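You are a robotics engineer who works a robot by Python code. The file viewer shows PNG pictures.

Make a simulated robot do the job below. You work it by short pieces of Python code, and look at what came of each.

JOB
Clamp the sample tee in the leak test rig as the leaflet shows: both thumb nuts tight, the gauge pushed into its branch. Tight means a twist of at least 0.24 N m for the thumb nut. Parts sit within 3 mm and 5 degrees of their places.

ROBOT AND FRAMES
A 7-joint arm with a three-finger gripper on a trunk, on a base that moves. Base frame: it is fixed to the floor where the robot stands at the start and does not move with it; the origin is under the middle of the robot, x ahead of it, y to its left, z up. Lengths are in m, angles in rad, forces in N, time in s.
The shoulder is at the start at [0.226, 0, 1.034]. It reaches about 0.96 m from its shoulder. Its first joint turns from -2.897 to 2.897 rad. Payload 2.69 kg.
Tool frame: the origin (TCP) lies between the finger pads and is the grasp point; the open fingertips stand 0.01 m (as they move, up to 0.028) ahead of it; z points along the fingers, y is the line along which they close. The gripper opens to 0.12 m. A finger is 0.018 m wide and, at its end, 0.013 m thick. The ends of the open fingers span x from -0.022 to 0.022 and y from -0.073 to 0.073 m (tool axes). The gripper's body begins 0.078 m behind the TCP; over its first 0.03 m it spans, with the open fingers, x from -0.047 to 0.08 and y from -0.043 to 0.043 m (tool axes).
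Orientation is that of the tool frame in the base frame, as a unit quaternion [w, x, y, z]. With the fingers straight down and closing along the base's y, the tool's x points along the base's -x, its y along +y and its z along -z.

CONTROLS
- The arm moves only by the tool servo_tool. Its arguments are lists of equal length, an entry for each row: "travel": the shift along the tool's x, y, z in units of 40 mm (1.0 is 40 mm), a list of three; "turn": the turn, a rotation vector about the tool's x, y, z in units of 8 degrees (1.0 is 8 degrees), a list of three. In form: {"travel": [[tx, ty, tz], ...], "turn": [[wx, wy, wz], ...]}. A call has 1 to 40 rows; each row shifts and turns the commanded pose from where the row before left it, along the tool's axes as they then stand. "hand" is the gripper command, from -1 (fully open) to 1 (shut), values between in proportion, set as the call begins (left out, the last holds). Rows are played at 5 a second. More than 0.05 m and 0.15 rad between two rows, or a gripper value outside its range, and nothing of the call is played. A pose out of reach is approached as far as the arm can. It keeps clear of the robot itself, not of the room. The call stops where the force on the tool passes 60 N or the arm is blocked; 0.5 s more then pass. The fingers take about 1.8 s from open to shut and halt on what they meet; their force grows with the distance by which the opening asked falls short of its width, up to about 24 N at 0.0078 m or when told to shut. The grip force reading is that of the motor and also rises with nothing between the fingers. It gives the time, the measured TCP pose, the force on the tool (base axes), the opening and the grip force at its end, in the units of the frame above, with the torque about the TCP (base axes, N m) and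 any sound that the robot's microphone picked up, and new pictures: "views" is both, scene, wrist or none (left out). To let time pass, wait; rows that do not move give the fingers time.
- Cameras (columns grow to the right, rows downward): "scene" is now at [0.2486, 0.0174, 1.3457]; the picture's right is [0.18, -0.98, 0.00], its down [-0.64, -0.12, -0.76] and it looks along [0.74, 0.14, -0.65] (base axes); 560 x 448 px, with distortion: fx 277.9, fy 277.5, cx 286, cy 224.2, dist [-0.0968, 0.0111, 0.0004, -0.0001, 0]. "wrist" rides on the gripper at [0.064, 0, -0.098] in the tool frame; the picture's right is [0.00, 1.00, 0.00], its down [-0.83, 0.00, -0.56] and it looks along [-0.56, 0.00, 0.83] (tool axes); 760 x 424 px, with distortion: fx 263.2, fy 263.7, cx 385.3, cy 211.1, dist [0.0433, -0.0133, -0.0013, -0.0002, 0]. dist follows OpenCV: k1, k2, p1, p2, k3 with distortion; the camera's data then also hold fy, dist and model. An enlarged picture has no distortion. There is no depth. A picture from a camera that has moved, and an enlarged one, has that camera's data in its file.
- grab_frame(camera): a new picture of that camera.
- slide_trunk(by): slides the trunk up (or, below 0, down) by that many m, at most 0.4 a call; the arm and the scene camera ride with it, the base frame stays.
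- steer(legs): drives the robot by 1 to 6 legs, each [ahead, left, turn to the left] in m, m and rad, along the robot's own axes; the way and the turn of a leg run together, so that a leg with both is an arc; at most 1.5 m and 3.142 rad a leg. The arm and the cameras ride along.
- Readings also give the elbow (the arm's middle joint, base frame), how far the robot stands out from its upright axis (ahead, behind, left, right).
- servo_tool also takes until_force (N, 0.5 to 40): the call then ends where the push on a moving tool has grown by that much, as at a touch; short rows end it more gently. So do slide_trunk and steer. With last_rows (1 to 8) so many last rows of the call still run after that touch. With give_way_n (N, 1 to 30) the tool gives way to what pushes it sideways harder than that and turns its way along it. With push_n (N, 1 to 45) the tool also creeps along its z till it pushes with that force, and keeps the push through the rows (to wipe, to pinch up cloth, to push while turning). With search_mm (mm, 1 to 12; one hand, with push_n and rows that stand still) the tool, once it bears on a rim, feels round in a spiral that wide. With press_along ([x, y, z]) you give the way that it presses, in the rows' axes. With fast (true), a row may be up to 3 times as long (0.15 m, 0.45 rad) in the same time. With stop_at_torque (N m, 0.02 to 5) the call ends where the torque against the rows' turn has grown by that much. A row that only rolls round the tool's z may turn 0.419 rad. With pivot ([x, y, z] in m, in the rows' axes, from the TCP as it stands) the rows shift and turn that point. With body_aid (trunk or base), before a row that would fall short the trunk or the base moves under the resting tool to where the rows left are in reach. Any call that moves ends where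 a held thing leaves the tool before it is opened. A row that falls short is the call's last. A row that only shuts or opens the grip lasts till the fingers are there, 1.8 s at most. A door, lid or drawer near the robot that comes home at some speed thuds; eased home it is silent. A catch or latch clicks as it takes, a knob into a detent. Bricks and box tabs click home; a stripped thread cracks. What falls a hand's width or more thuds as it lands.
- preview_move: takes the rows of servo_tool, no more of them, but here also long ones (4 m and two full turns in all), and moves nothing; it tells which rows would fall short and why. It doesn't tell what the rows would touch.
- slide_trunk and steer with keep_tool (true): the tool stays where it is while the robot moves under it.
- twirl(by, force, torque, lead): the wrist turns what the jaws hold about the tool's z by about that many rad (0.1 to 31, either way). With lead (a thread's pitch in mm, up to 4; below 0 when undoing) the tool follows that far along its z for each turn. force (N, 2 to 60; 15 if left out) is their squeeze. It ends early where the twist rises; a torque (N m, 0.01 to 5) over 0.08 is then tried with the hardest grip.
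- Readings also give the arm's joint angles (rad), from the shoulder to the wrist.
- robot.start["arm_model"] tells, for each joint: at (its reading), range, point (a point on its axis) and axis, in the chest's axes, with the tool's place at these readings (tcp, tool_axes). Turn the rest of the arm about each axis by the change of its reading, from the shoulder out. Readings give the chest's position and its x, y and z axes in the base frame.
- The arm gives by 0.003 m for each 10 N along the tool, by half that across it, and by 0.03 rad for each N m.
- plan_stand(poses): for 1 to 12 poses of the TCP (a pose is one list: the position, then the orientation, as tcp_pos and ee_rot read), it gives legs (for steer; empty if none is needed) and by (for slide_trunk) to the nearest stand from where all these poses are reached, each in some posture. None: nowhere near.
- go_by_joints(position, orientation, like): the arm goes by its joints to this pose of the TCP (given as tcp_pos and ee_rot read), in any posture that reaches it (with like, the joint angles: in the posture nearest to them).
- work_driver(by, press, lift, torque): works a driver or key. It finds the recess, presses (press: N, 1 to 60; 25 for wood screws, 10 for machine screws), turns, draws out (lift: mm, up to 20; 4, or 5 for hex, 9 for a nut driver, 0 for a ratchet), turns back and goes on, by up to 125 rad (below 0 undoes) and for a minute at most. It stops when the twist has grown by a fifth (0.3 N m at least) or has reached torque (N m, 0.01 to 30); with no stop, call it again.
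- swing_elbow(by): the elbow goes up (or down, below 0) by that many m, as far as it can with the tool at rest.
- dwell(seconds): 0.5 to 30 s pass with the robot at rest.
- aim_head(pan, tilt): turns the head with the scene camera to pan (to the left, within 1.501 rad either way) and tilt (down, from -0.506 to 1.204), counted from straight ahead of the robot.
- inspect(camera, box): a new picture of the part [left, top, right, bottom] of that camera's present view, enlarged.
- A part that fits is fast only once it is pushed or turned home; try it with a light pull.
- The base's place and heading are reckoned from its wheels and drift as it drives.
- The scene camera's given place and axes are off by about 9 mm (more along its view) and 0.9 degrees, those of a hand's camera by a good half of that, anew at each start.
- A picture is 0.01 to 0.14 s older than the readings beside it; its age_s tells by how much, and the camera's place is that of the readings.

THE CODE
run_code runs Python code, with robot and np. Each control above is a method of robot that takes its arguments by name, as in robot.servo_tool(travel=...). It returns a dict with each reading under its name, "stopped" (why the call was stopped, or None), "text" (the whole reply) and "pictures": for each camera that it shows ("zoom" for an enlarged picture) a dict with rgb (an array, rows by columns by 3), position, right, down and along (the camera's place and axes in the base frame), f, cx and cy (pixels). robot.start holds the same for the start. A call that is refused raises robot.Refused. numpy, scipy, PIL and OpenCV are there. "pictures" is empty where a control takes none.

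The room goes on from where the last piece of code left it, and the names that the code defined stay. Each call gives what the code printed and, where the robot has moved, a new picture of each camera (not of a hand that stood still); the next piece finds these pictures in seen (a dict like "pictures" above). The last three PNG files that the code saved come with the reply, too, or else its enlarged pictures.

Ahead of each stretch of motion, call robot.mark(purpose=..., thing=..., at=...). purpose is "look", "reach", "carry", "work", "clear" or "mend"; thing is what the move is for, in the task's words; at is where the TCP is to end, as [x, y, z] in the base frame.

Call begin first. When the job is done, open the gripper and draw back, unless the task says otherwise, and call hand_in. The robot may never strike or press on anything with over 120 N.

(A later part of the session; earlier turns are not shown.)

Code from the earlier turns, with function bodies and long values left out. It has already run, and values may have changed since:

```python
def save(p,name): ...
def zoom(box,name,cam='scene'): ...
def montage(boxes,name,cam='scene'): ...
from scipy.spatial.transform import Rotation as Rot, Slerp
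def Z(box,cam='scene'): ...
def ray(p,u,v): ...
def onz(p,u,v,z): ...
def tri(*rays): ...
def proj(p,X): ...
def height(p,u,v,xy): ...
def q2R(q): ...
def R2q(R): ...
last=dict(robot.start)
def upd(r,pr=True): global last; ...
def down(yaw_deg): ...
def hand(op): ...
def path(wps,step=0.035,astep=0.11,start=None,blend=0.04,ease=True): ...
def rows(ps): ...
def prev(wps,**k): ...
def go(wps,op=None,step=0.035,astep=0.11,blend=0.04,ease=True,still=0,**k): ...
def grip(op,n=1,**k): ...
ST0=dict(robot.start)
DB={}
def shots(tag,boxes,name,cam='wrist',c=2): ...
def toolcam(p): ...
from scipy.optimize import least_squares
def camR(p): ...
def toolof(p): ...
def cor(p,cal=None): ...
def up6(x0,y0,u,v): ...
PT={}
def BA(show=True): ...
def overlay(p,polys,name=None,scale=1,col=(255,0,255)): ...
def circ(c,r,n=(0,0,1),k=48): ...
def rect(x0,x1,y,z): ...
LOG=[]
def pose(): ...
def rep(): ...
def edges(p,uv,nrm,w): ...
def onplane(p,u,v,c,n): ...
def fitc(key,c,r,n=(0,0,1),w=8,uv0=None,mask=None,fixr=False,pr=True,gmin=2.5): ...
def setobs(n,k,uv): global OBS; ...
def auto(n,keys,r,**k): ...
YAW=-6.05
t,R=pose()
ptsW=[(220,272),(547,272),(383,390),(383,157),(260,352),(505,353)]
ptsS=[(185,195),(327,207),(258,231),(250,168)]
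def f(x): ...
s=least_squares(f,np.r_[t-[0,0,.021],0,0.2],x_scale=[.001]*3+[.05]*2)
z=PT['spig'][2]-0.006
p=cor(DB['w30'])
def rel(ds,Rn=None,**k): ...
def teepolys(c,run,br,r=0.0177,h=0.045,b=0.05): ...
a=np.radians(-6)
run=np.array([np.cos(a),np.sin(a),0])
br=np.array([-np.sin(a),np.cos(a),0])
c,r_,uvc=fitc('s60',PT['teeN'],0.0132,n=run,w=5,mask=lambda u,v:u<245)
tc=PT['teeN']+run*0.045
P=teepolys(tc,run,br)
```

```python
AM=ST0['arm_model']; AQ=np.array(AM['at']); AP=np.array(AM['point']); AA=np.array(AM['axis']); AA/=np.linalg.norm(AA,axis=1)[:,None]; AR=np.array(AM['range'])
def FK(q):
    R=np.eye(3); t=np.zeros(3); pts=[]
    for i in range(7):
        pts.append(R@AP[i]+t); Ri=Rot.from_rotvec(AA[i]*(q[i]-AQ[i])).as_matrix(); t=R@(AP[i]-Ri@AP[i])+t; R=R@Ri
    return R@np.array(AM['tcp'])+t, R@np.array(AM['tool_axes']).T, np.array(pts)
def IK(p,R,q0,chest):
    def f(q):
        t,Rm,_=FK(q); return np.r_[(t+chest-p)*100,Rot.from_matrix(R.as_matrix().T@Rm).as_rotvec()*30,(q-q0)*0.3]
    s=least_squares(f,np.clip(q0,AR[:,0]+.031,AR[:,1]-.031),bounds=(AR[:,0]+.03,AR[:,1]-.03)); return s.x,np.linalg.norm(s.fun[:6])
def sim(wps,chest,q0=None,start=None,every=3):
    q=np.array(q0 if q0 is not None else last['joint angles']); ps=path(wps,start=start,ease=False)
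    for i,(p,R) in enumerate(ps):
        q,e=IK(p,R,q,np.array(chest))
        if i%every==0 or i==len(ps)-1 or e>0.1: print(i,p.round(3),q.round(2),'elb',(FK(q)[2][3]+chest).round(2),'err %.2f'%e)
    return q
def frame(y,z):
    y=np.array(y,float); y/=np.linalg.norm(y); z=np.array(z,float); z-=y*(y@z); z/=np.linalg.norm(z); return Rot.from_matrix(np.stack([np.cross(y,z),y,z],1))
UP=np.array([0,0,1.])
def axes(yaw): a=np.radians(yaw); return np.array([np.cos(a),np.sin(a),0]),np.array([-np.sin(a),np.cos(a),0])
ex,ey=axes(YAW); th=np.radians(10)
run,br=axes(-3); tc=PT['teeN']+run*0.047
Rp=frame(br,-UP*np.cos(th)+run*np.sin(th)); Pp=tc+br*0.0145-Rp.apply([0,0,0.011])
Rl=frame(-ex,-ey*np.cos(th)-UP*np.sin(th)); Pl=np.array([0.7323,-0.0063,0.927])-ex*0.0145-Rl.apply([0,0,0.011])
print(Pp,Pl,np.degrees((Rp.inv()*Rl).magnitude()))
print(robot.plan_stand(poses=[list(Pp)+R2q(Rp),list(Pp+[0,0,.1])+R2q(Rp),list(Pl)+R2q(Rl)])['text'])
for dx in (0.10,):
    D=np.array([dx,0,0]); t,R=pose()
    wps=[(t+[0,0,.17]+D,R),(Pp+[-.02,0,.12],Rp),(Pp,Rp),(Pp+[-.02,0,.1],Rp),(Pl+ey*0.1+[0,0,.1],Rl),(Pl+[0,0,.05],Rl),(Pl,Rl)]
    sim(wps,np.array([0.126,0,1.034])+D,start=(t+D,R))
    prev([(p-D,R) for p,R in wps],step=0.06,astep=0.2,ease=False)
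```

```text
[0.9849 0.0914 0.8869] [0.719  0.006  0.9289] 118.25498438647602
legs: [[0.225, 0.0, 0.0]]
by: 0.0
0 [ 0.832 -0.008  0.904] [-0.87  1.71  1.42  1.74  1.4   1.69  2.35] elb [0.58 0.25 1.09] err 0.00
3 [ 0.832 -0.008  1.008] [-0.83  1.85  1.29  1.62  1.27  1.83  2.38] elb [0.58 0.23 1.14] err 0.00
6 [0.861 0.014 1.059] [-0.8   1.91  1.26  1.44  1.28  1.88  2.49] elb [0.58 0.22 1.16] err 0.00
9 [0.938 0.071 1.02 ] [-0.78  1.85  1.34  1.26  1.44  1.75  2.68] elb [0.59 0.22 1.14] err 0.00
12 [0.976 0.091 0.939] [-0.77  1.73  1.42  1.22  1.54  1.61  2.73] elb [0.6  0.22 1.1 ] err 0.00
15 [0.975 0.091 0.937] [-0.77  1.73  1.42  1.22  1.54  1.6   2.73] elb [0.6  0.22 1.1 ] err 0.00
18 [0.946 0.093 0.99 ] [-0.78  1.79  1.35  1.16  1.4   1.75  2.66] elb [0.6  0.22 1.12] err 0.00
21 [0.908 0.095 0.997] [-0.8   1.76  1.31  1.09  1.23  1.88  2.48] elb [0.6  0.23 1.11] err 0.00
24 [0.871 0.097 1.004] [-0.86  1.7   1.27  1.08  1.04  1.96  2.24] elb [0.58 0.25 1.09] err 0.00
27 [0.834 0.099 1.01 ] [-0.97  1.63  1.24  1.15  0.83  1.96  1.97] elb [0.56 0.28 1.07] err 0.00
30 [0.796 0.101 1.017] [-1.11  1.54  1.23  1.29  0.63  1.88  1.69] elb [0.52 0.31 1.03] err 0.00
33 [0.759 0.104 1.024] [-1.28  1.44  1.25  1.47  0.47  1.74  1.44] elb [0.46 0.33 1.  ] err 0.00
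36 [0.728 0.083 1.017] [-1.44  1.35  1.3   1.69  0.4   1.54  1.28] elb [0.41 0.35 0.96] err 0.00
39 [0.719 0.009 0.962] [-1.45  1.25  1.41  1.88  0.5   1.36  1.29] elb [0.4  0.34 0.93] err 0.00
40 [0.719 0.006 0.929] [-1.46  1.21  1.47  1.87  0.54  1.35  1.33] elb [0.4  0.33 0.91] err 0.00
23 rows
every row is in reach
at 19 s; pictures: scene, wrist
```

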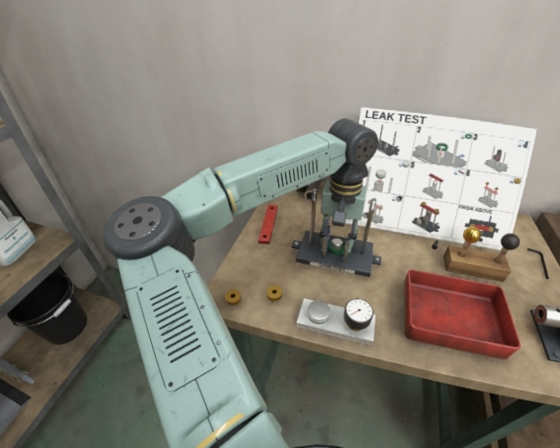

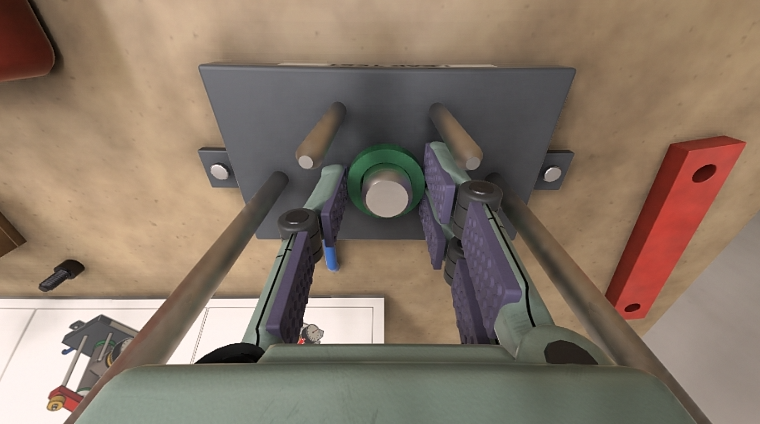

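```python
BIAS=np.array([-0.0004,0.0009,0,0.0003,-0.0008,0.0058]); TGT=None
def meas():
    p=robot.grab_frame(camera='wrist')['pictures']['wrist']; t,R=toolof(p); R=Rot.from_matrix(R)
    Rr=q2R(last['ee_rot'])*Rot.from_rotvec(-BIAS[3:]); tr=np.array(last['tcp_pos'])-R.apply(BIAS[:3])
    return (t+tr)/2,Rot.concatenate([R,Rr]).mean(),t,R
def pose():
    t,R,_,_=meas()
    if TGT is not None and TGT[2] is last and np.linalg.norm(TGT[0]-t)<0.003 and (TGT[1].inv()*R).magnitude()<0.02: return 0.4*t+0.6*TGT[0],Rot.concatenate([R,TGT[1]]).mean([.3,.7])
    return t,R
def rep():
    tm,Rm,t,R=meas(); d=R.inv().apply(np.array(last['tcp_pos'])-t); w=(R.inv()*q2R(last['ee_rot'])).as_rotvec(); LOG.append(np.r_[d,w])
    print('  meas',tm,'z',Rm.apply([0,0,1]),'y',Rm.apply([0,1,0]))
def go(wps,op=None,step=0.035,astep=0.11,blend=0.04,ease=True,still=0,pre=0,**k):
    global TGT
    ps=path(wps,step,astep,blend=blend,ease=ease); T,W=rows(ps)
    T=[[0,0,0]]*pre+T+[[0,0,0]]*still; W=[[0,0,0]]*pre+W+[[0,0,0]]*still
    assert len(T)<=40,len(T)
    if op is not None: k['hand']=hand(op)
    r=upd(robot.servo_tool(travel=T,turn=W,**k))
    TGT=(ps[-1][0],ps[-1][1],r) if not r['stopped'] and not({'push_n','give_way_n'}&set(k)) else None
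    return r
robot.mark(purpose='clear',thing='green seal ring',at=[0.732,-0.007,1.075])
r=grip(0.049)
t,R=pose()
r=go([([t[0],t[1],1.085],down(YAW)),([0.80,0.088,1.075],Rp)],blend=0.035); rep()
robot.mark(purpose='reach',thing='sample tee',at=[float(x) for x in Pp])
shots('sA',[[310,225,365,269],[342,184,407,236],[285,165,345,213],[520,335,560,367]],'a.png','scene')
```

```text
t 19.3 tcp [0.7316, -0.0061, 0.9046] q [0.0, 0.058, 0.998, 0.0] F [-0.6, -0.3, -1.1] T [-0.04, 0.0, 0.01] gap 0.0486 gf 0.1 
  j [-0.869, 1.71, 1.421, 1.742, 1.405, 1.696, 2.365] elb [0.4843, 0.2506, 1.0907] stop None ['mean force: [0.4, 0.53, 0.11]', "joints allow a turn about the tool's z of: [0.524, -5.411]"]
t 22.0 tcp [0.8012, 0.0904, 1.0731] q [0.087, 0.026, 0.996, -0.005] F [0.0, -0.6, -0.5] T [0.01, -0.01, 0.02] gap 0.0486 gf 0.1 
  j [-0.897, 1.918, 1.26, 1.344, 1.36, 1.78, 2.658] elb [0.4602, 0.2428, 1.1669] stop None ["joints allow a turn about the tool's z of: [0.349, -5.76]"]
  meas [0.8011 0.0895 1.0732] z [ 0.1711 -0.0152 -0.9851] y [ 0.047   0.9989 -0.0072]
sA tile 560 445
at 22 s; pictures: scene, wrist, a.png
```

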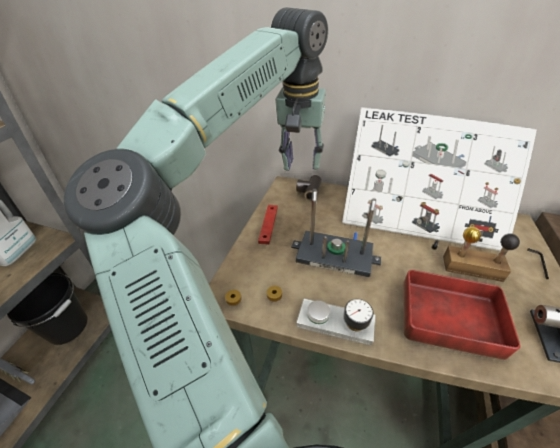

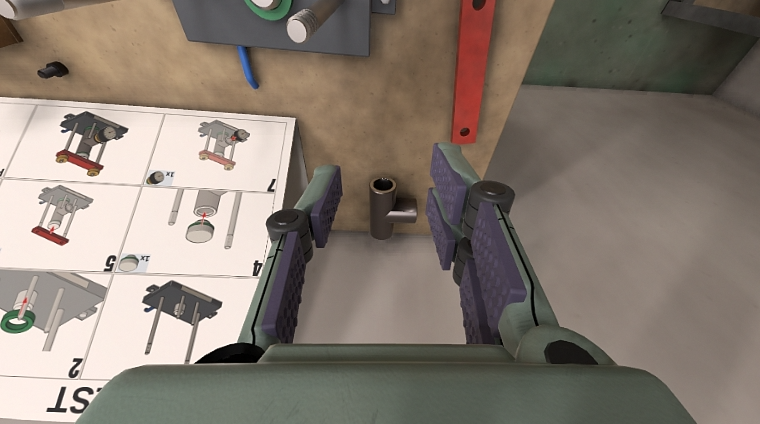

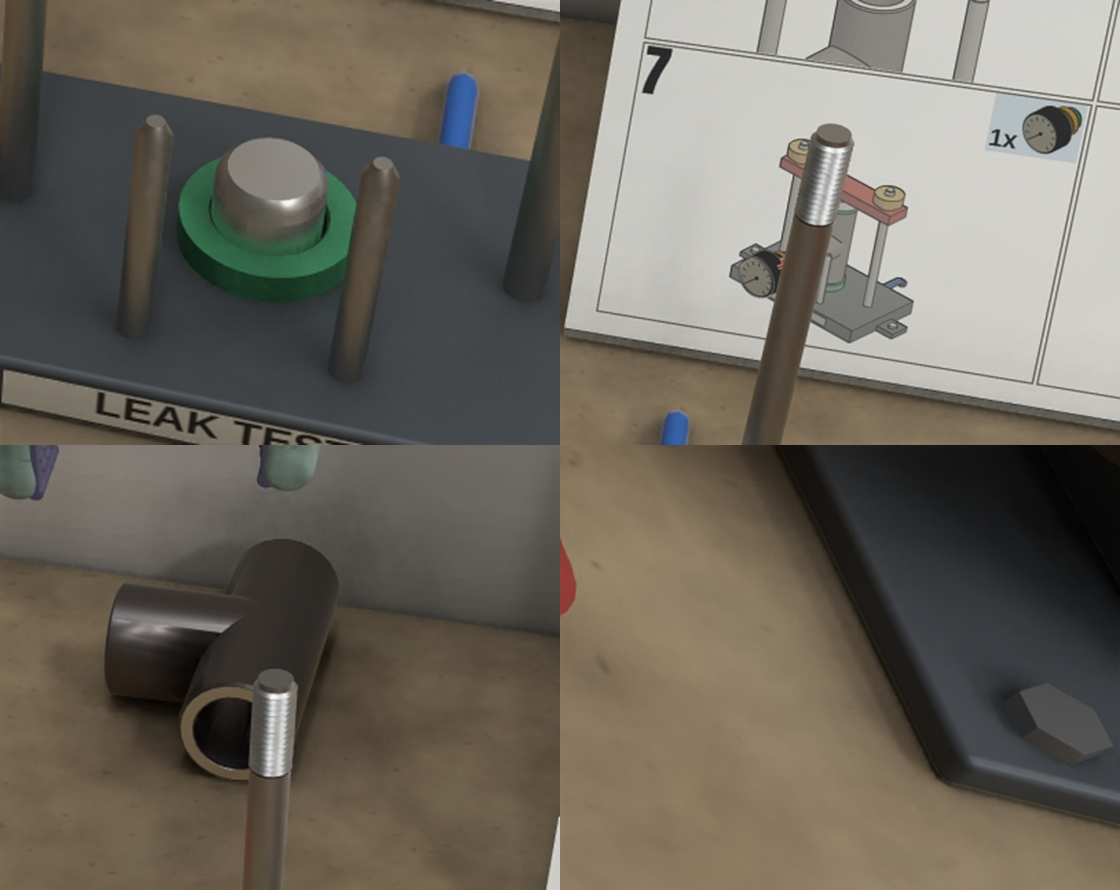

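```python
shots('wA',[[330,172,456,242],[240,0,366,70],[400,90,526,160]],'a.png')
shots('sA2',[[295,292,345,332],[335,292,385,332],[255,278,295,310]],'b.png','scene')
r=upd(robot.steer(legs=[[0.09,0,0]])); print(r['robot x, y, heading']); rep()
shots('wB',[[320,110,470,194]],'c.png')
```

```text
wA tile 760 422
sA2 tile 560 445
t 23.4 tcp [0.8926, 0.0892, 1.0731] q [0.086, 0.025, 0.996, -0.005] F [0.7, 0.1, -0.1] T [0.0, 0.06, 0.0] gap 0.0486 gf 0.2 
  j [-0.897, 1.918, 1.26, 1.346, 1.36, 1.78, 2.658] elb [0.5577, 0.2422, 1.1685] stop None []
[0.0928, 0.0008, -0.001]
  meas [0.8928 0.0896 1.0732] z [ 0.1706 -0.0146 -0.9852] y [ 0.0452  0.999  -0.007 ]
wB tile 760 422
at 23 s; pictures: scene, wrist, a.png, b.png, c.png
```

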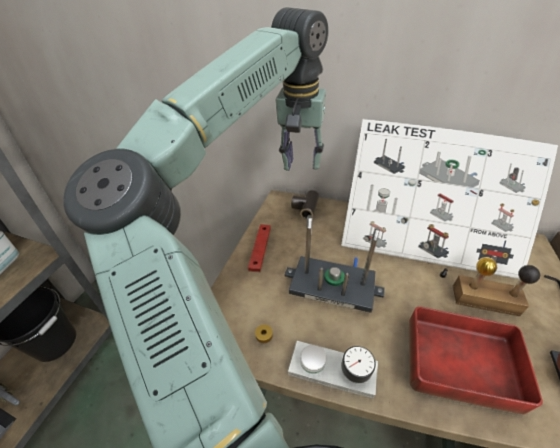

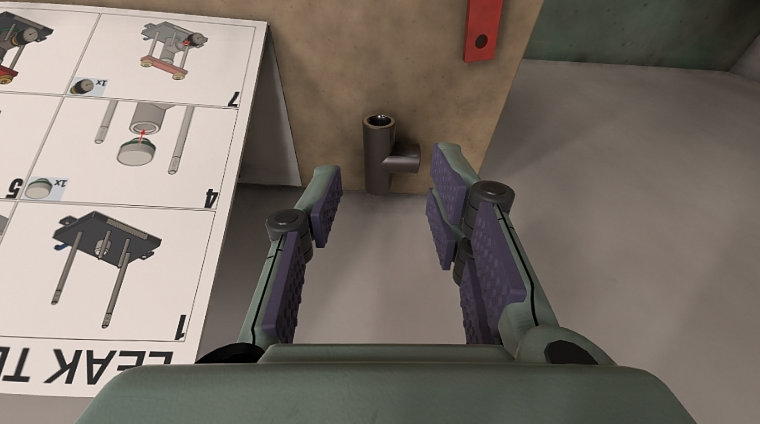

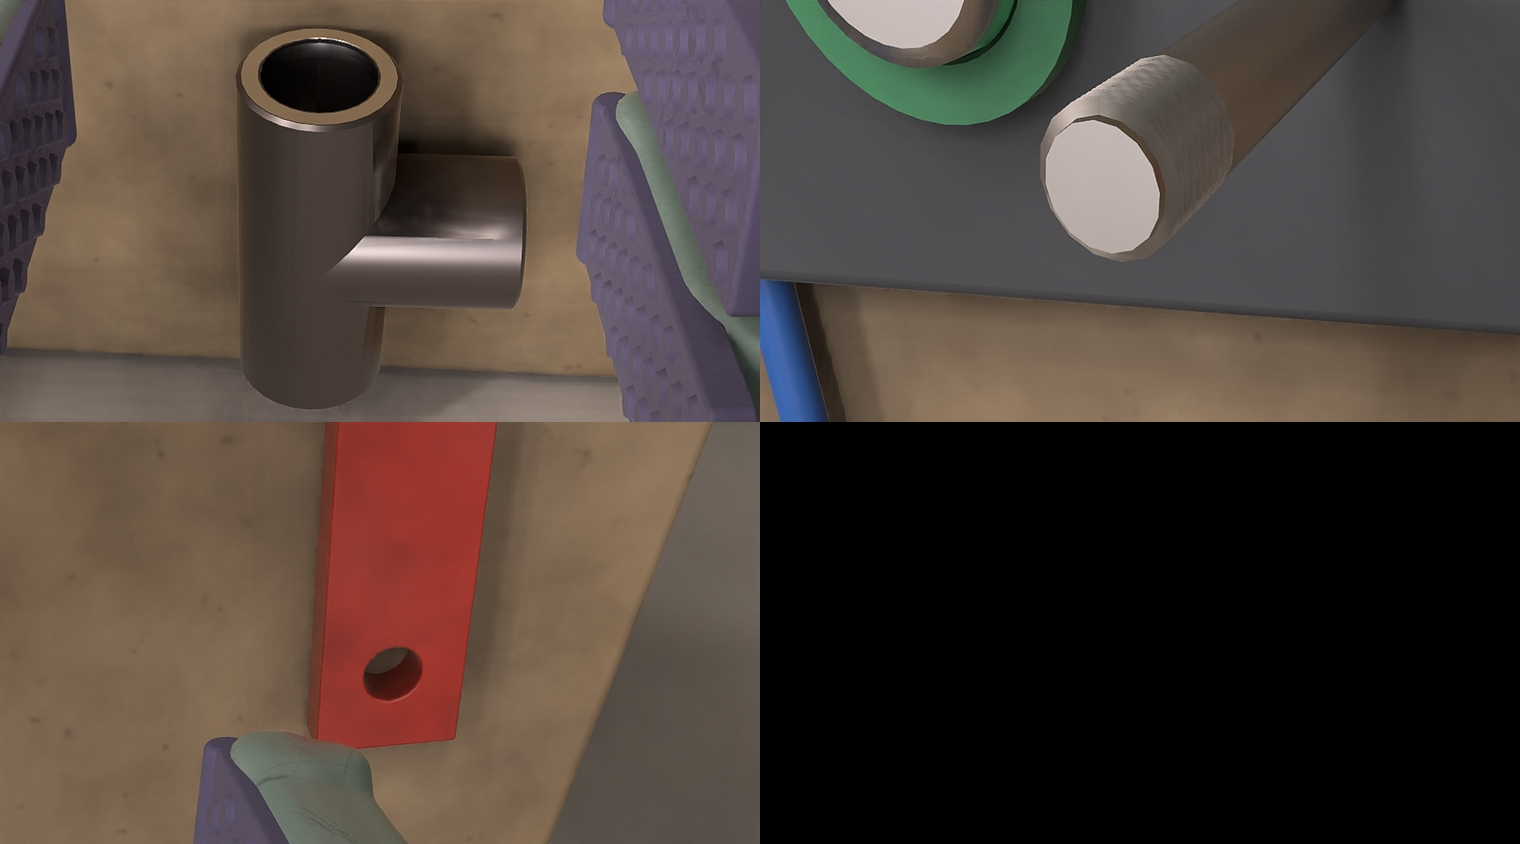

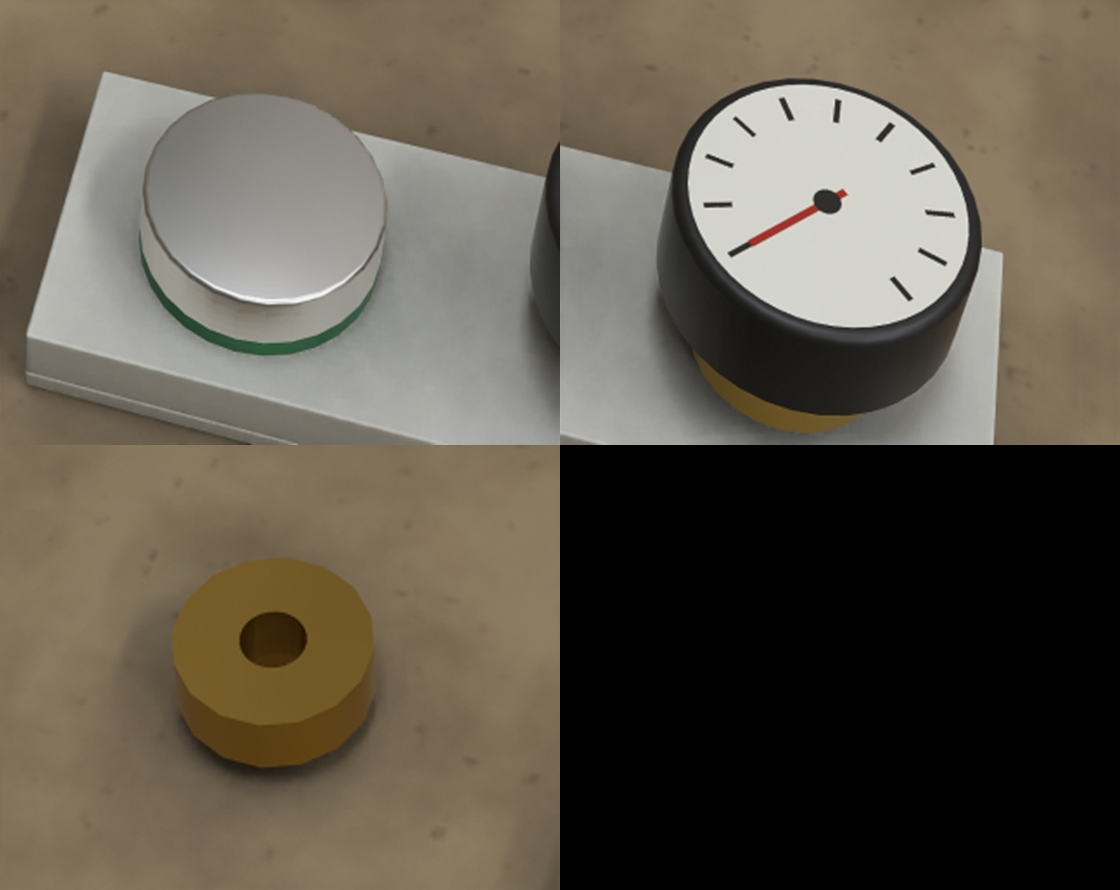

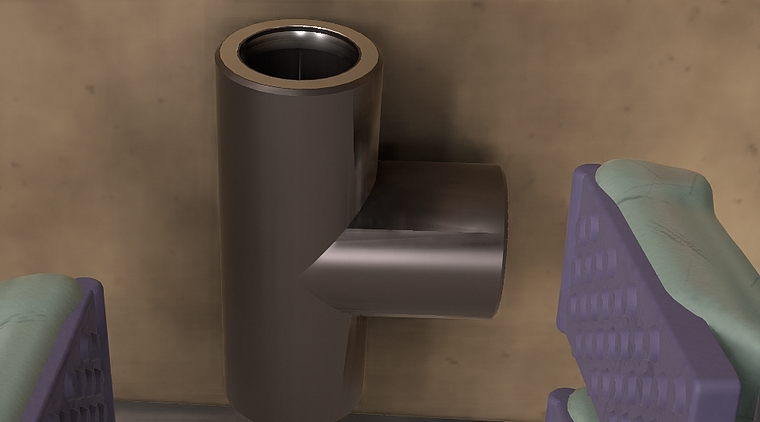

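```python
def box_at(X,cam,w,full=None):
    p=cor(dict(full or robot.grab_frame(camera=cam)['pictures'][cam],cam=cam)); H,W=p['rgb'].shape[:2]; u,v=proj(p,X)[0]; h=w*H/W
    u=np.clip(u,w/2,W-w/2); v=np.clip(v,h/2,H-h/2); return [int(round(x)) for x in (u-w/2,v-h/2,u+w/2,v+h/2)]
def look(tag,Xs,cam,w,name,c=2):
    full=robot.grab_frame(camera=cam)['pictures'][cam]
    ws=w if isinstance(w,(list,tuple)) else [w]*len(Xs)
    return shots(tag,[box_at(PT[X] if isinstance(X,str) else X,cam,ww,full) for X,ww in zip(Xs,ws)],name,cam,c)
look('sB',['spig','studL','studR','bh1','bh2','gauge'],'scene',60,'a.png',3)
for k,n,rr in [('sB0','spig',.0105),('sB1','studL',.004),('sB2','studR',.004),('sB3','bh1',.0056),('sB4','bh2',.0056)]:
    try:
        c,_,_=fitc(k,PT[n],rr,w=8); print('   d',(c-PT[n])*1000)
    except Exception as e: print(k,e)
def raydist(p,u,v,c,a):
    o,d=ray(p,u,v); n=np.cross(d,a); return abs((c-o)@n)/np.linalg.norm(n)
def fit_tee_flat(data,x0,fix={}):
    def f(x):
        run,br=axes(x[3]); c=x[:3]; r,h,b=x[4:7]; o=[]
        for k,kind,pts in data:
            p=cor(DB[k])
            for u,v in pts:
                if kind=='run': o.append(raydist(p,u,v,c,run)-r)
                elif kind=='br': o.append(raydist(p,u,v,c,br)-r)
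                else:
                    cc,n,rr={'near':(c-run*h,run,r-.001),'far':(c+run*(h-.001),run,r),'bend':(c+br*(b-.001),br,r)}[kind]
                    uv=proj(p,circ(cc,rr,n,720)); o.append(np.linalg.norm(uv-[u,v],axis=1).min()/p['f']*((cc-p['position'])@p['along']))
        o.append((c[2]-r-0.858)*.5)
        for i,v in fix.items(): o.append((x[i]-v)*3)
        return np.array(o)*1000
    s=least_squares(f,x0,x_scale=[.001]*3+[1]+[.001]*3,diff_step=1e-4); print(s.x,'\n',s.fun.round(2)); return s.x
dA=[('wA0','run',[(237,90),(238,220),(240,355),(402,95),(383,330)]),('wA0','br',[(420,153),(505,156),(400,306),(505,309)]),('wA0','near',[(242,77),(398,77),(320,29),(320,124)]),('wA0','far',[(310,409)]),('wA0','bend',[(526,220)])]
dB=[('wB0','run',[(216,65),(221,230),(226,385),(383,65),(364,370)]),('wB0','br',[(400,160),(495,165),(380,316),(488,318)]),('wB0','near',[(221,53),(379,55),(300,19),(300,88)]),('wB0','bend',[(508,215)])]
x0=[.986,.077,.877,-3,.019,.047,.048]
xA=fit_tee_flat(dA,x0); xB=fit_tee_flat(dB,xA)
```

```text
sB tile 560 445
sB0 c [ 0.7335 -0.0063  0.8952] r 0.0105 n 118 med 0.00 mm uv [278.6 213.4]
   d [ 1.1793 -0.1412  0.    ]
sB1 c [0.7385 0.0536 1.0264] r 0.0049 n 94 med 0.13 mm uv [276.8 223.4]
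   d [-0.1762 -0.2487  0.    ]
sB2 c [ 0.726  -0.0653  1.0264] r 0.0048 n 95 med 0.12 mm uv [269.8 219.7]
   d [0.0488 0.591  0.    ]
sB3 c [0.7507 0.1712 0.8688] r 0.0056 n 121 med 0.00 mm uv [284.8 220.1]
   d [ 1.3906 -0.1644  0.    ]
sB4 c [0.8705 0.1793 0.8687] r 0.0056 n 121 med 0.07 mm uv [284.5 218.8]
   d [ 1.1726 -0.1781  0.    ]
[ 0.9852  0.0745  0.8769 -4.3525  0.0189  0.0475  0.0508] 
 [-0.07  0.08  0.01  0.08 -0.1   0.25  0.18 -0.02 -0.07  0.22  0.11  0.3   0.08  0.27  0.07  0.  ]
[ 0.9874  0.0763  0.8769 -4.24    0.0188  0.0476  0.0508] 
 [ 0.07  0.02 -0.13 -0.02 -0.11  0.29 -0.12  0.3  -0.09  0.12  0.03  0.09  0.11  0.05  0.04]
at 23 s; pictures: a.png
```

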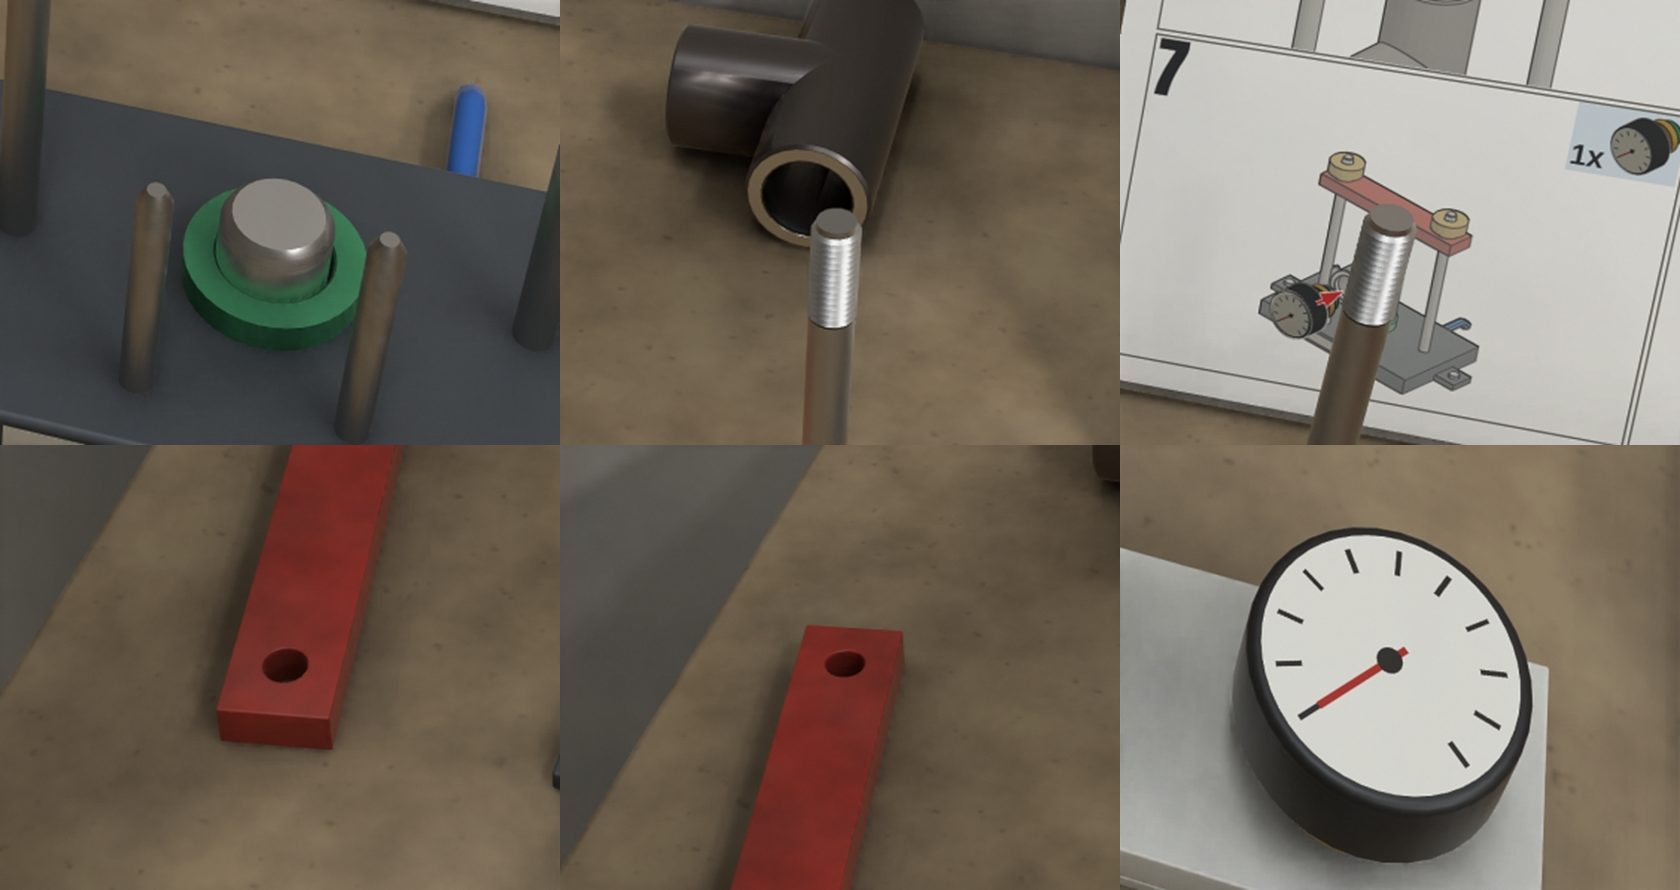

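```python
DRIFT=np.array([0.0012,-0.0001,0])
TR,TH,TB=0.0189,0.0475,0.0508
run,br=axes(-4.3); tc=np.array([0.9872,0.0755,0.877])
Rp=frame(br,-UP*np.cos(th)+run*np.sin(th)); Pp=tc+br*(TB-TR)/2-Rp.apply([0,0,0.0125])
robot.mark(purpose='reach',thing='sample tee',at=[float(x) for x in Pp])
r=go([(Pp-Rp.apply([0,0,0.10]),Rp),(Pp-Rp.apply([0,0,0.042]),Rp)],op=0.09); rep()
look('wC',[tc+br*0.016],'wrist',300,'a.png')
look('sC',[tc+br*0.016+[0,0,.03]],'scene',90,'b.png')
```

```text
t 25.2 tcp [0.9798, 0.0921, 0.9302] q [0.086, 0.041, 0.995, -0.004] F [0.0, -0.4, 0.4] T [0.0, 0.0, 0.0] gap 0.0895 gf 0.1 
  j [-0.74, 1.731, 1.45, 1.159, 1.529, 1.581, 2.794] elb [0.6016, 0.2147, 1.0964] stop None ["joints allow a turn about the tool's z of: [0.175, -5.76]"]
  meas [0.9795 0.0922 0.9307] z [ 0.171  -0.015  -0.9852] y [ 0.0773  0.997  -0.0018]
wC tile 760 422
sC tile 560 445
at 25 s; pictures: scene, wrist, a.png, b.png
```

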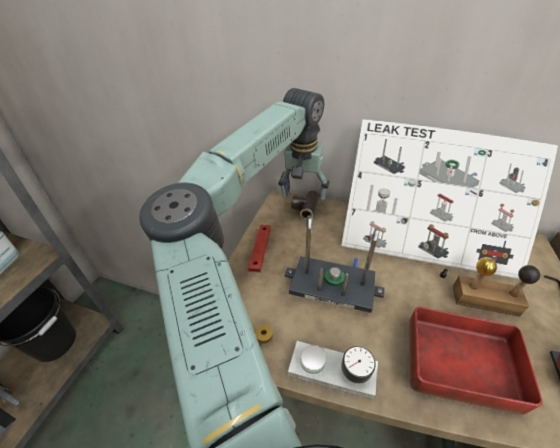

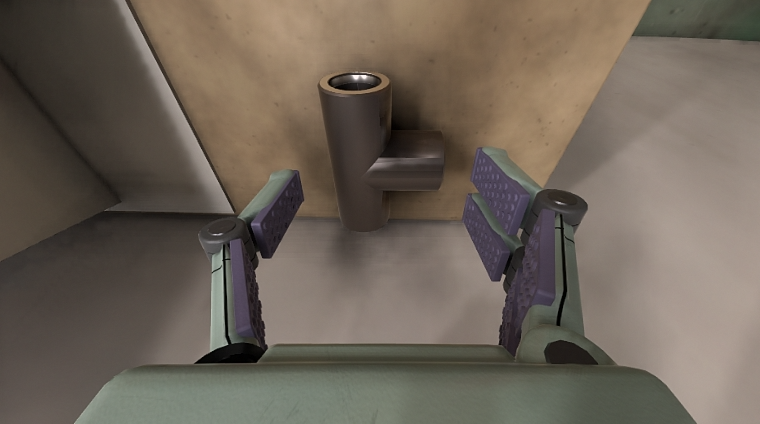

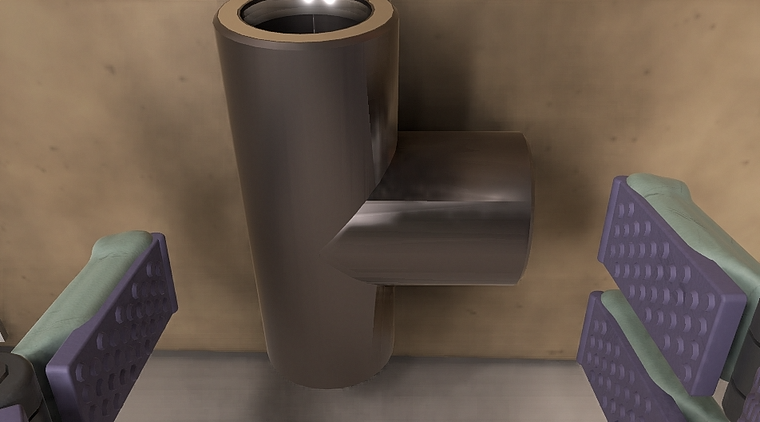

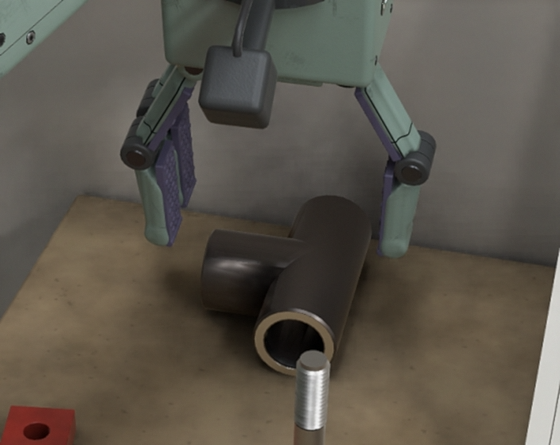

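```python
dC=[('wC0','run',[(215,35),(242,200),(267,345),(399,25),(394,330)]),('wC0','br',[(410,131),(515,132),(400,285),(510,284)]),('wC0','near',[(218,12),(393,12),(305,42)]),('wC0','far',[(331,388)]),('wC0','bend',[(534,190)])]
xC=fit_tee_flat(dC,xB,fix={4:TR,5:TH,6:TB})
tm,Rm,tcam,Rcam=meas(); t,R=pose()
tc2=t+R.apply(Rcam.inv().apply(xC[:3]-tcam)); print(tc2)
tc=np.array([tc2[0],tc2[1],0.877]); run,br=axes((xC[3]-4.3)/2)
Rp=frame(br,-UP*np.cos(th)+run*np.sin(th)); Pp=tc+br*(TB-TR)/2-Rp.apply([0,0,0.0125]); print(Pp)
assert np.linalg.norm(tc-[0.9872,0.0755,0.877])<0.004
r=go([(Pp,Rp)],step=0.02); rep()
```

```text
[ 0.9873  0.0766  0.8771 -4.2633  0.0189  0.0475  0.0508] 
 [-0.01  0.14 -0.04  0.16  0.06  0.06 -0.12  0.2  -0.14  0.07  0.09  0.12  0.03  0.03  0.08  0.06  0.04 -0.  ]
[0.9869 0.0757 0.8765]
[0.9859 0.0918 0.8893]
t 26.6 tcp [0.986, 0.0909, 0.8893] q [0.086, 0.041, 0.995, -0.004] F [0.7, 0.7, -1.1] T [0.0, 0.01, -0.01] gap 0.0895 gf 0.1 
  j [-0.731, 1.679, 1.489, 1.157, 1.564, 1.525, 2.793] elb [0.6081, 0.2144, 1.0769] stop None ["joints allow a turn about the tool's z of: [0.175, -5.76]"]
  meas [0.9859 0.0901 0.8893] z [ 0.1714 -0.0151 -0.9851] y [ 0.0772  0.997  -0.0018]
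at 27 s; pictures: scene, wrist
```

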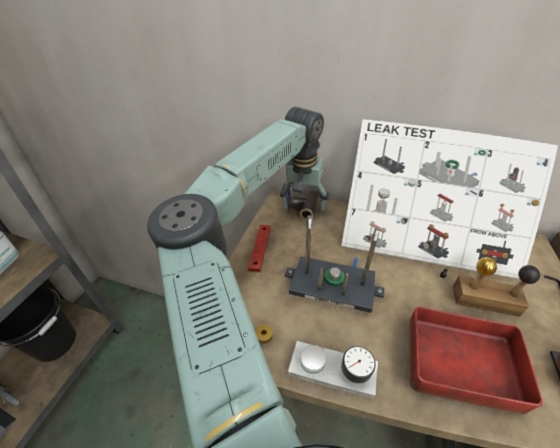

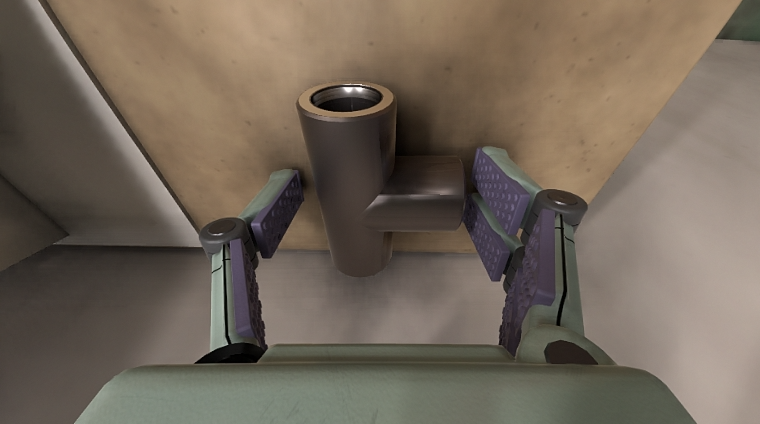

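```python
r=grip(0.0); rep()
shots('wD',[[200,70,580,282]],'a.png')
look('sD',[tc+br*0.016+[0,0,.02]],'scene',70,'b.png')
```

```text
t 27.8 tcp [0.9863, 0.0906, 0.8901] q [0.087, 0.041, 0.995, -0.004] F [1.0, 0.8, -0.5] T [-0.02, 0.09, -0.02] gap 0.0687 gf 24.0 
  j [-0.733, 1.679, 1.489, 1.159, 1.564, 1.525, 2.793] elb [0.6065, 0.2129, 1.0789] stop None ['mean force: [0.21, -0.07, -0.04]', "joints allow a turn about the tool's z of: [0.175, -5.76]"]
  meas [0.9861 0.0901 0.8897] z [ 0.1725 -0.014  -0.9849] y [ 0.0774  0.997  -0.0006]
wD tile 760 422
sD tile 560 445
at 28 s; pictures: scene, wrist, a.png, b.png
```

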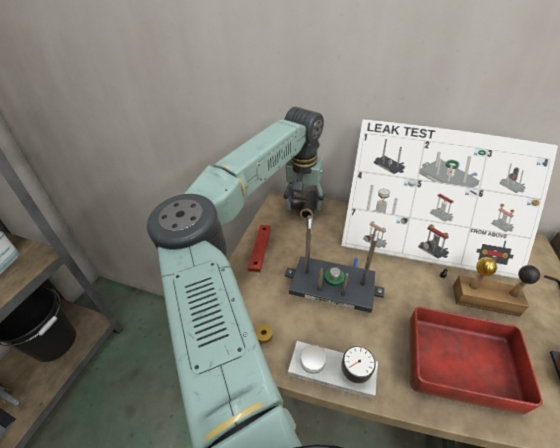

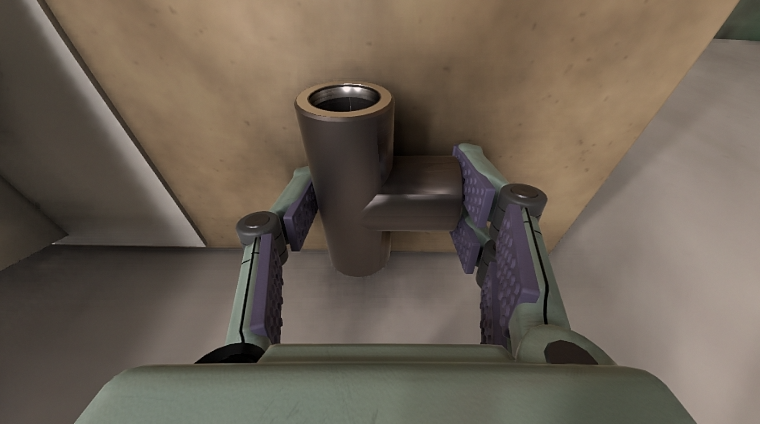

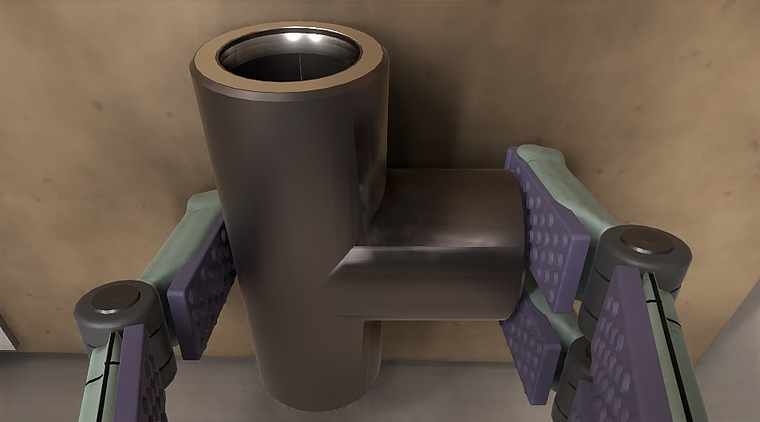

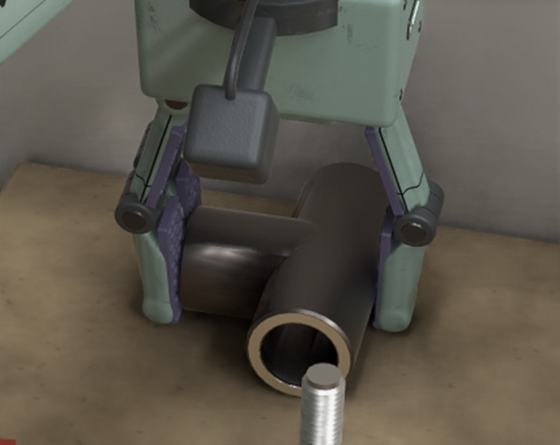

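```python
SP=PT['spig']+DRIFT
Pl=np.array([SP[0],SP[1],0.9275])-ex*0.016-Rl.apply([0,0,0.0125]); print(Pl)
t,R=pose()
Rm=Slerp([0,1],Rot.concatenate([Rp,Rl]))
wps=[(t+[-0.008,0,0.06],Rp),([0.80,0.075,1.11],Rm(0.7)),([Pl[0],Pl[1],1.10],Rl)]
r=prev(wps); sim(wps,np.array(last['chest position']),every=4)
if 'every row is in reach' in r['text']:
    robot.mark(purpose='carry',thing='sample tee',at=[float(x) for x in Pl])
    r=go(wps); rep()
    shots('wE',[[200,70,580,282]],'a.png')
```

```text
[0.7189 0.0077 0.9297]
23 rows
every row is in reach
0 [0.986 0.09  0.89 ] [-0.74  1.68  1.49  1.17  1.56  1.53  2.78] elb [0.61 0.21 1.08] err 0.00
4 [0.949 0.088 0.976] [-0.73  1.78  1.39  1.06  1.37  1.76  2.68] elb [0.6  0.21 1.11] err 0.00
8 [0.896 0.083 1.024] [-0.75  1.78  1.3   0.96  1.11  1.96  2.4 ] elb [0.6  0.21 1.12] err 0.00
12 [0.843 0.079 1.072] [-0.88  1.82  1.35  1.01  0.69  1.98  2.04] elb [0.57 0.25 1.13] err 0.00
16 [0.789 0.065 1.108] [-1.09  1.76  1.3   1.26  0.38  1.82  1.63] elb [0.51 0.3  1.11] err 0.00
20 [0.733 0.019 1.102] [-1.35  1.64  1.32  1.71  0.18  1.42  1.34] elb [0.43 0.34 1.07] err 0.00
21 [0.719 0.008 1.1  ] [-1.41  1.61  1.33  1.82  0.15  1.31  1.29] elb [0.41 0.35 1.06] err 0.00
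t 32.8 tcp [0.7178, 0.0082, 1.099] q [-0.479, -0.51, 0.573, -0.427] F [0.3, -0.2, -5.5] T [0.03, 0.03, -0.02] gap 0.0687 gf 23.7 
  j [-1.393, 1.55, 1.283, 1.812, 0.215, 1.33, 1.227] elb [0.4149, 0.3484, 1.0394] stop None ["joints allow a turn about the tool's z of: [2.443, -1.571]"]
  meas [0.718  0.0082 1.0987] z [-0.1122 -0.9779 -0.1764] y [-0.9936  0.1133  0.0038]
wE tile 760 422
at 33 s; pictures: scene, wrist, a.png
```

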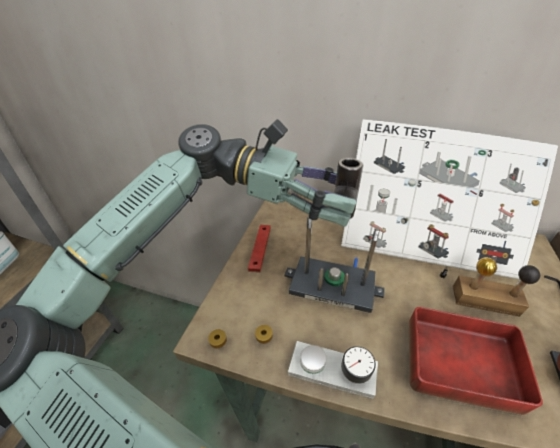

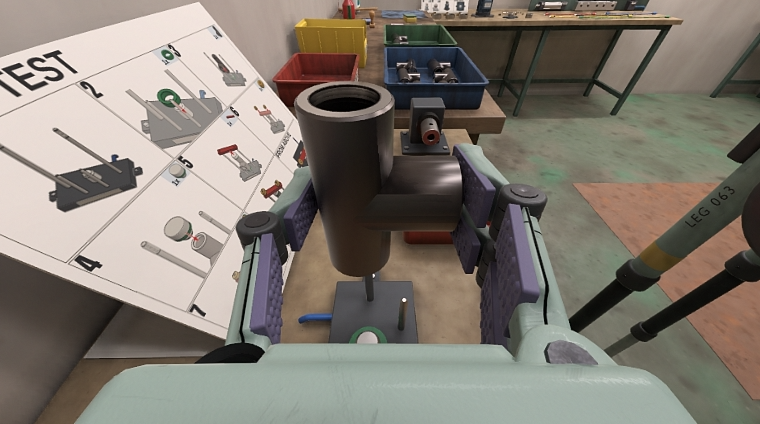

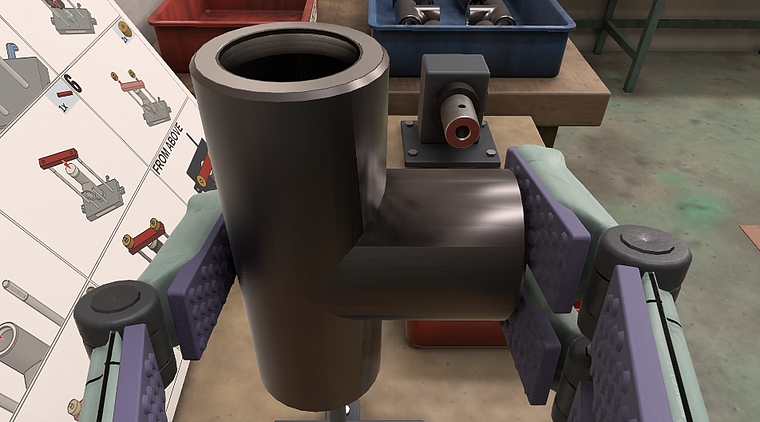

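```python
def toolpic(k):
    """corrected camera of a wrist picture, expressed in the tool frame"""
    p=cor(DB[k]); t,R=toolof(DB[k]); q=dict(p); q['position']=R.T@(p['position']-t)
    for a in('right','down','along'): q[a]=R.T@p[a]
    return q
def snap(p,pts,nrm,w=4):
    e,g=edges(p,np.array(pts,float),np.tile(np.array(nrm,float),(len(pts),1)),w); return [tuple(x) for x,gg in zip(e,g) if gg>1.5]
def fit_tee_hand(k,x0=None):
    p=toolpic(k)
    data=[('run',snap(p,[(193,85),(206,140),(218,190),(251,340),(259,372),(389,85),(387,140),(381,340),(380,370)],(1,0))),('br',snap(p,[(395,168),(450,168),(503,169),(393,320),(450,320),(495,320)],(0,1))),
      ('near',snap(p,[(197,58),(383,58)],(1,0),3)+snap(p,[(290,92)],(0,1),3)),('far',snap(p,[(320,411),(290,406),(350,405)],(0,1)))]
    def f(x):
        Rt=Rot.from_rotvec(x[3:6]); run=Rt.apply([-1,0,0]); br=Rt.apply([0,1,0]); c=x[:3]; o=[]
        for kind,pts in data:
            for u,v in pts:
                if kind=='run': o.append(raydist(p,u,v,c,run)-TR)
                elif kind=='br': o.append(raydist(p,u,v,c,br)-TR)
                else:
                    cc,n,rr={'near':(c-run*TH,run,TR-.001),'far':(c+run*(TH-.001),run,TR)}[kind]
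                    o.append(np.linalg.norm(onplane(p,u,v,cc,n)-cc)-rr)
        return np.array(o)*1000
    s=least_squares(f,[0,-.016,.0125,0,0.17,0],x_scale=[.001]*3+[.02]*3,loss='soft_l1',f_scale=0.2); print(s.x[:3],np.degrees(s.x[3:]),'\n',s.fun.round(2)); return s.x
xh=fit_tee_hand('wE0'); xd=fit_tee_hand('wD0')
t,R=toolof(DB['wD0']); print('on table',t+R@xd[:3],R@Rot.from_rotvec(xd[3:]).apply([-1,0,0]),R@Rot.from_rotvec(xd[3:]).apply([0,1,0]))
shots('sE',[[230,110,380,230]],'a.png','scene')
shots('wE2',[[300,268,440,346]],'b.png')
t,R=pose(); print('studL in tool',R.inv().apply(PT['studL']+DRIFT-t))
sim([(Pl,Rl)],np.array(last['chest position']))
look('sE2',['nut1',np.array([0.559,0.191,0.873]),np.array([0.543,0.019,0.895])],'scene',50,'c.png',3)
```

```text
[ 0.0012 -0.0156  0.0123] [-0.0879  9.9912  0.1384] 
 [ 0.05  0.38 -0.3  -0.55 -0.12  0.05  0.02 -0.05 -0.41 -0.09  0.07  0.04 -0.04  0.04  0.02 -0.02  0.08  0.07 -0.05]
[ 0.001  -0.0156  0.0126] [0.3175 9.7108 0.0079] 
 [ 0.05 -0.01 -0.01 -0.4  -0.53  0.14  0.09 -0.47 -0.41 -0.05 -0.02  0.12  0.31  0.36 -0.28 -0.2  -0.03  0.01  0.04  0.  ]
on table [0.9864 0.0748 0.8768] [ 0.9969 -0.0789  0.0048] [ 0.0789  0.9969 -0.0051]
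sE tile 560 445
wE2 tile 760 422
studL in tool [-0.0803 -0.0163 -0.0344]
0 [0.719 0.008 1.099] [-1.4   1.55  1.28  1.82  0.21  1.32  1.22] elb [0.41 0.35 1.04] err 0.00
3 [0.719 0.008 0.998] [-1.43  1.42  1.44  1.86  0.34  1.31  1.35] elb [0.4  0.35 0.98] err 0.00
5 [0.719 0.008 0.93 ] [-1.45  1.33  1.56  1.85  0.43  1.31  1.44] elb [0.4  0.34 0.95] err 0.00
sE2 tile 560 445
at 33 s; pictures: a.png, b.png, c.png
```

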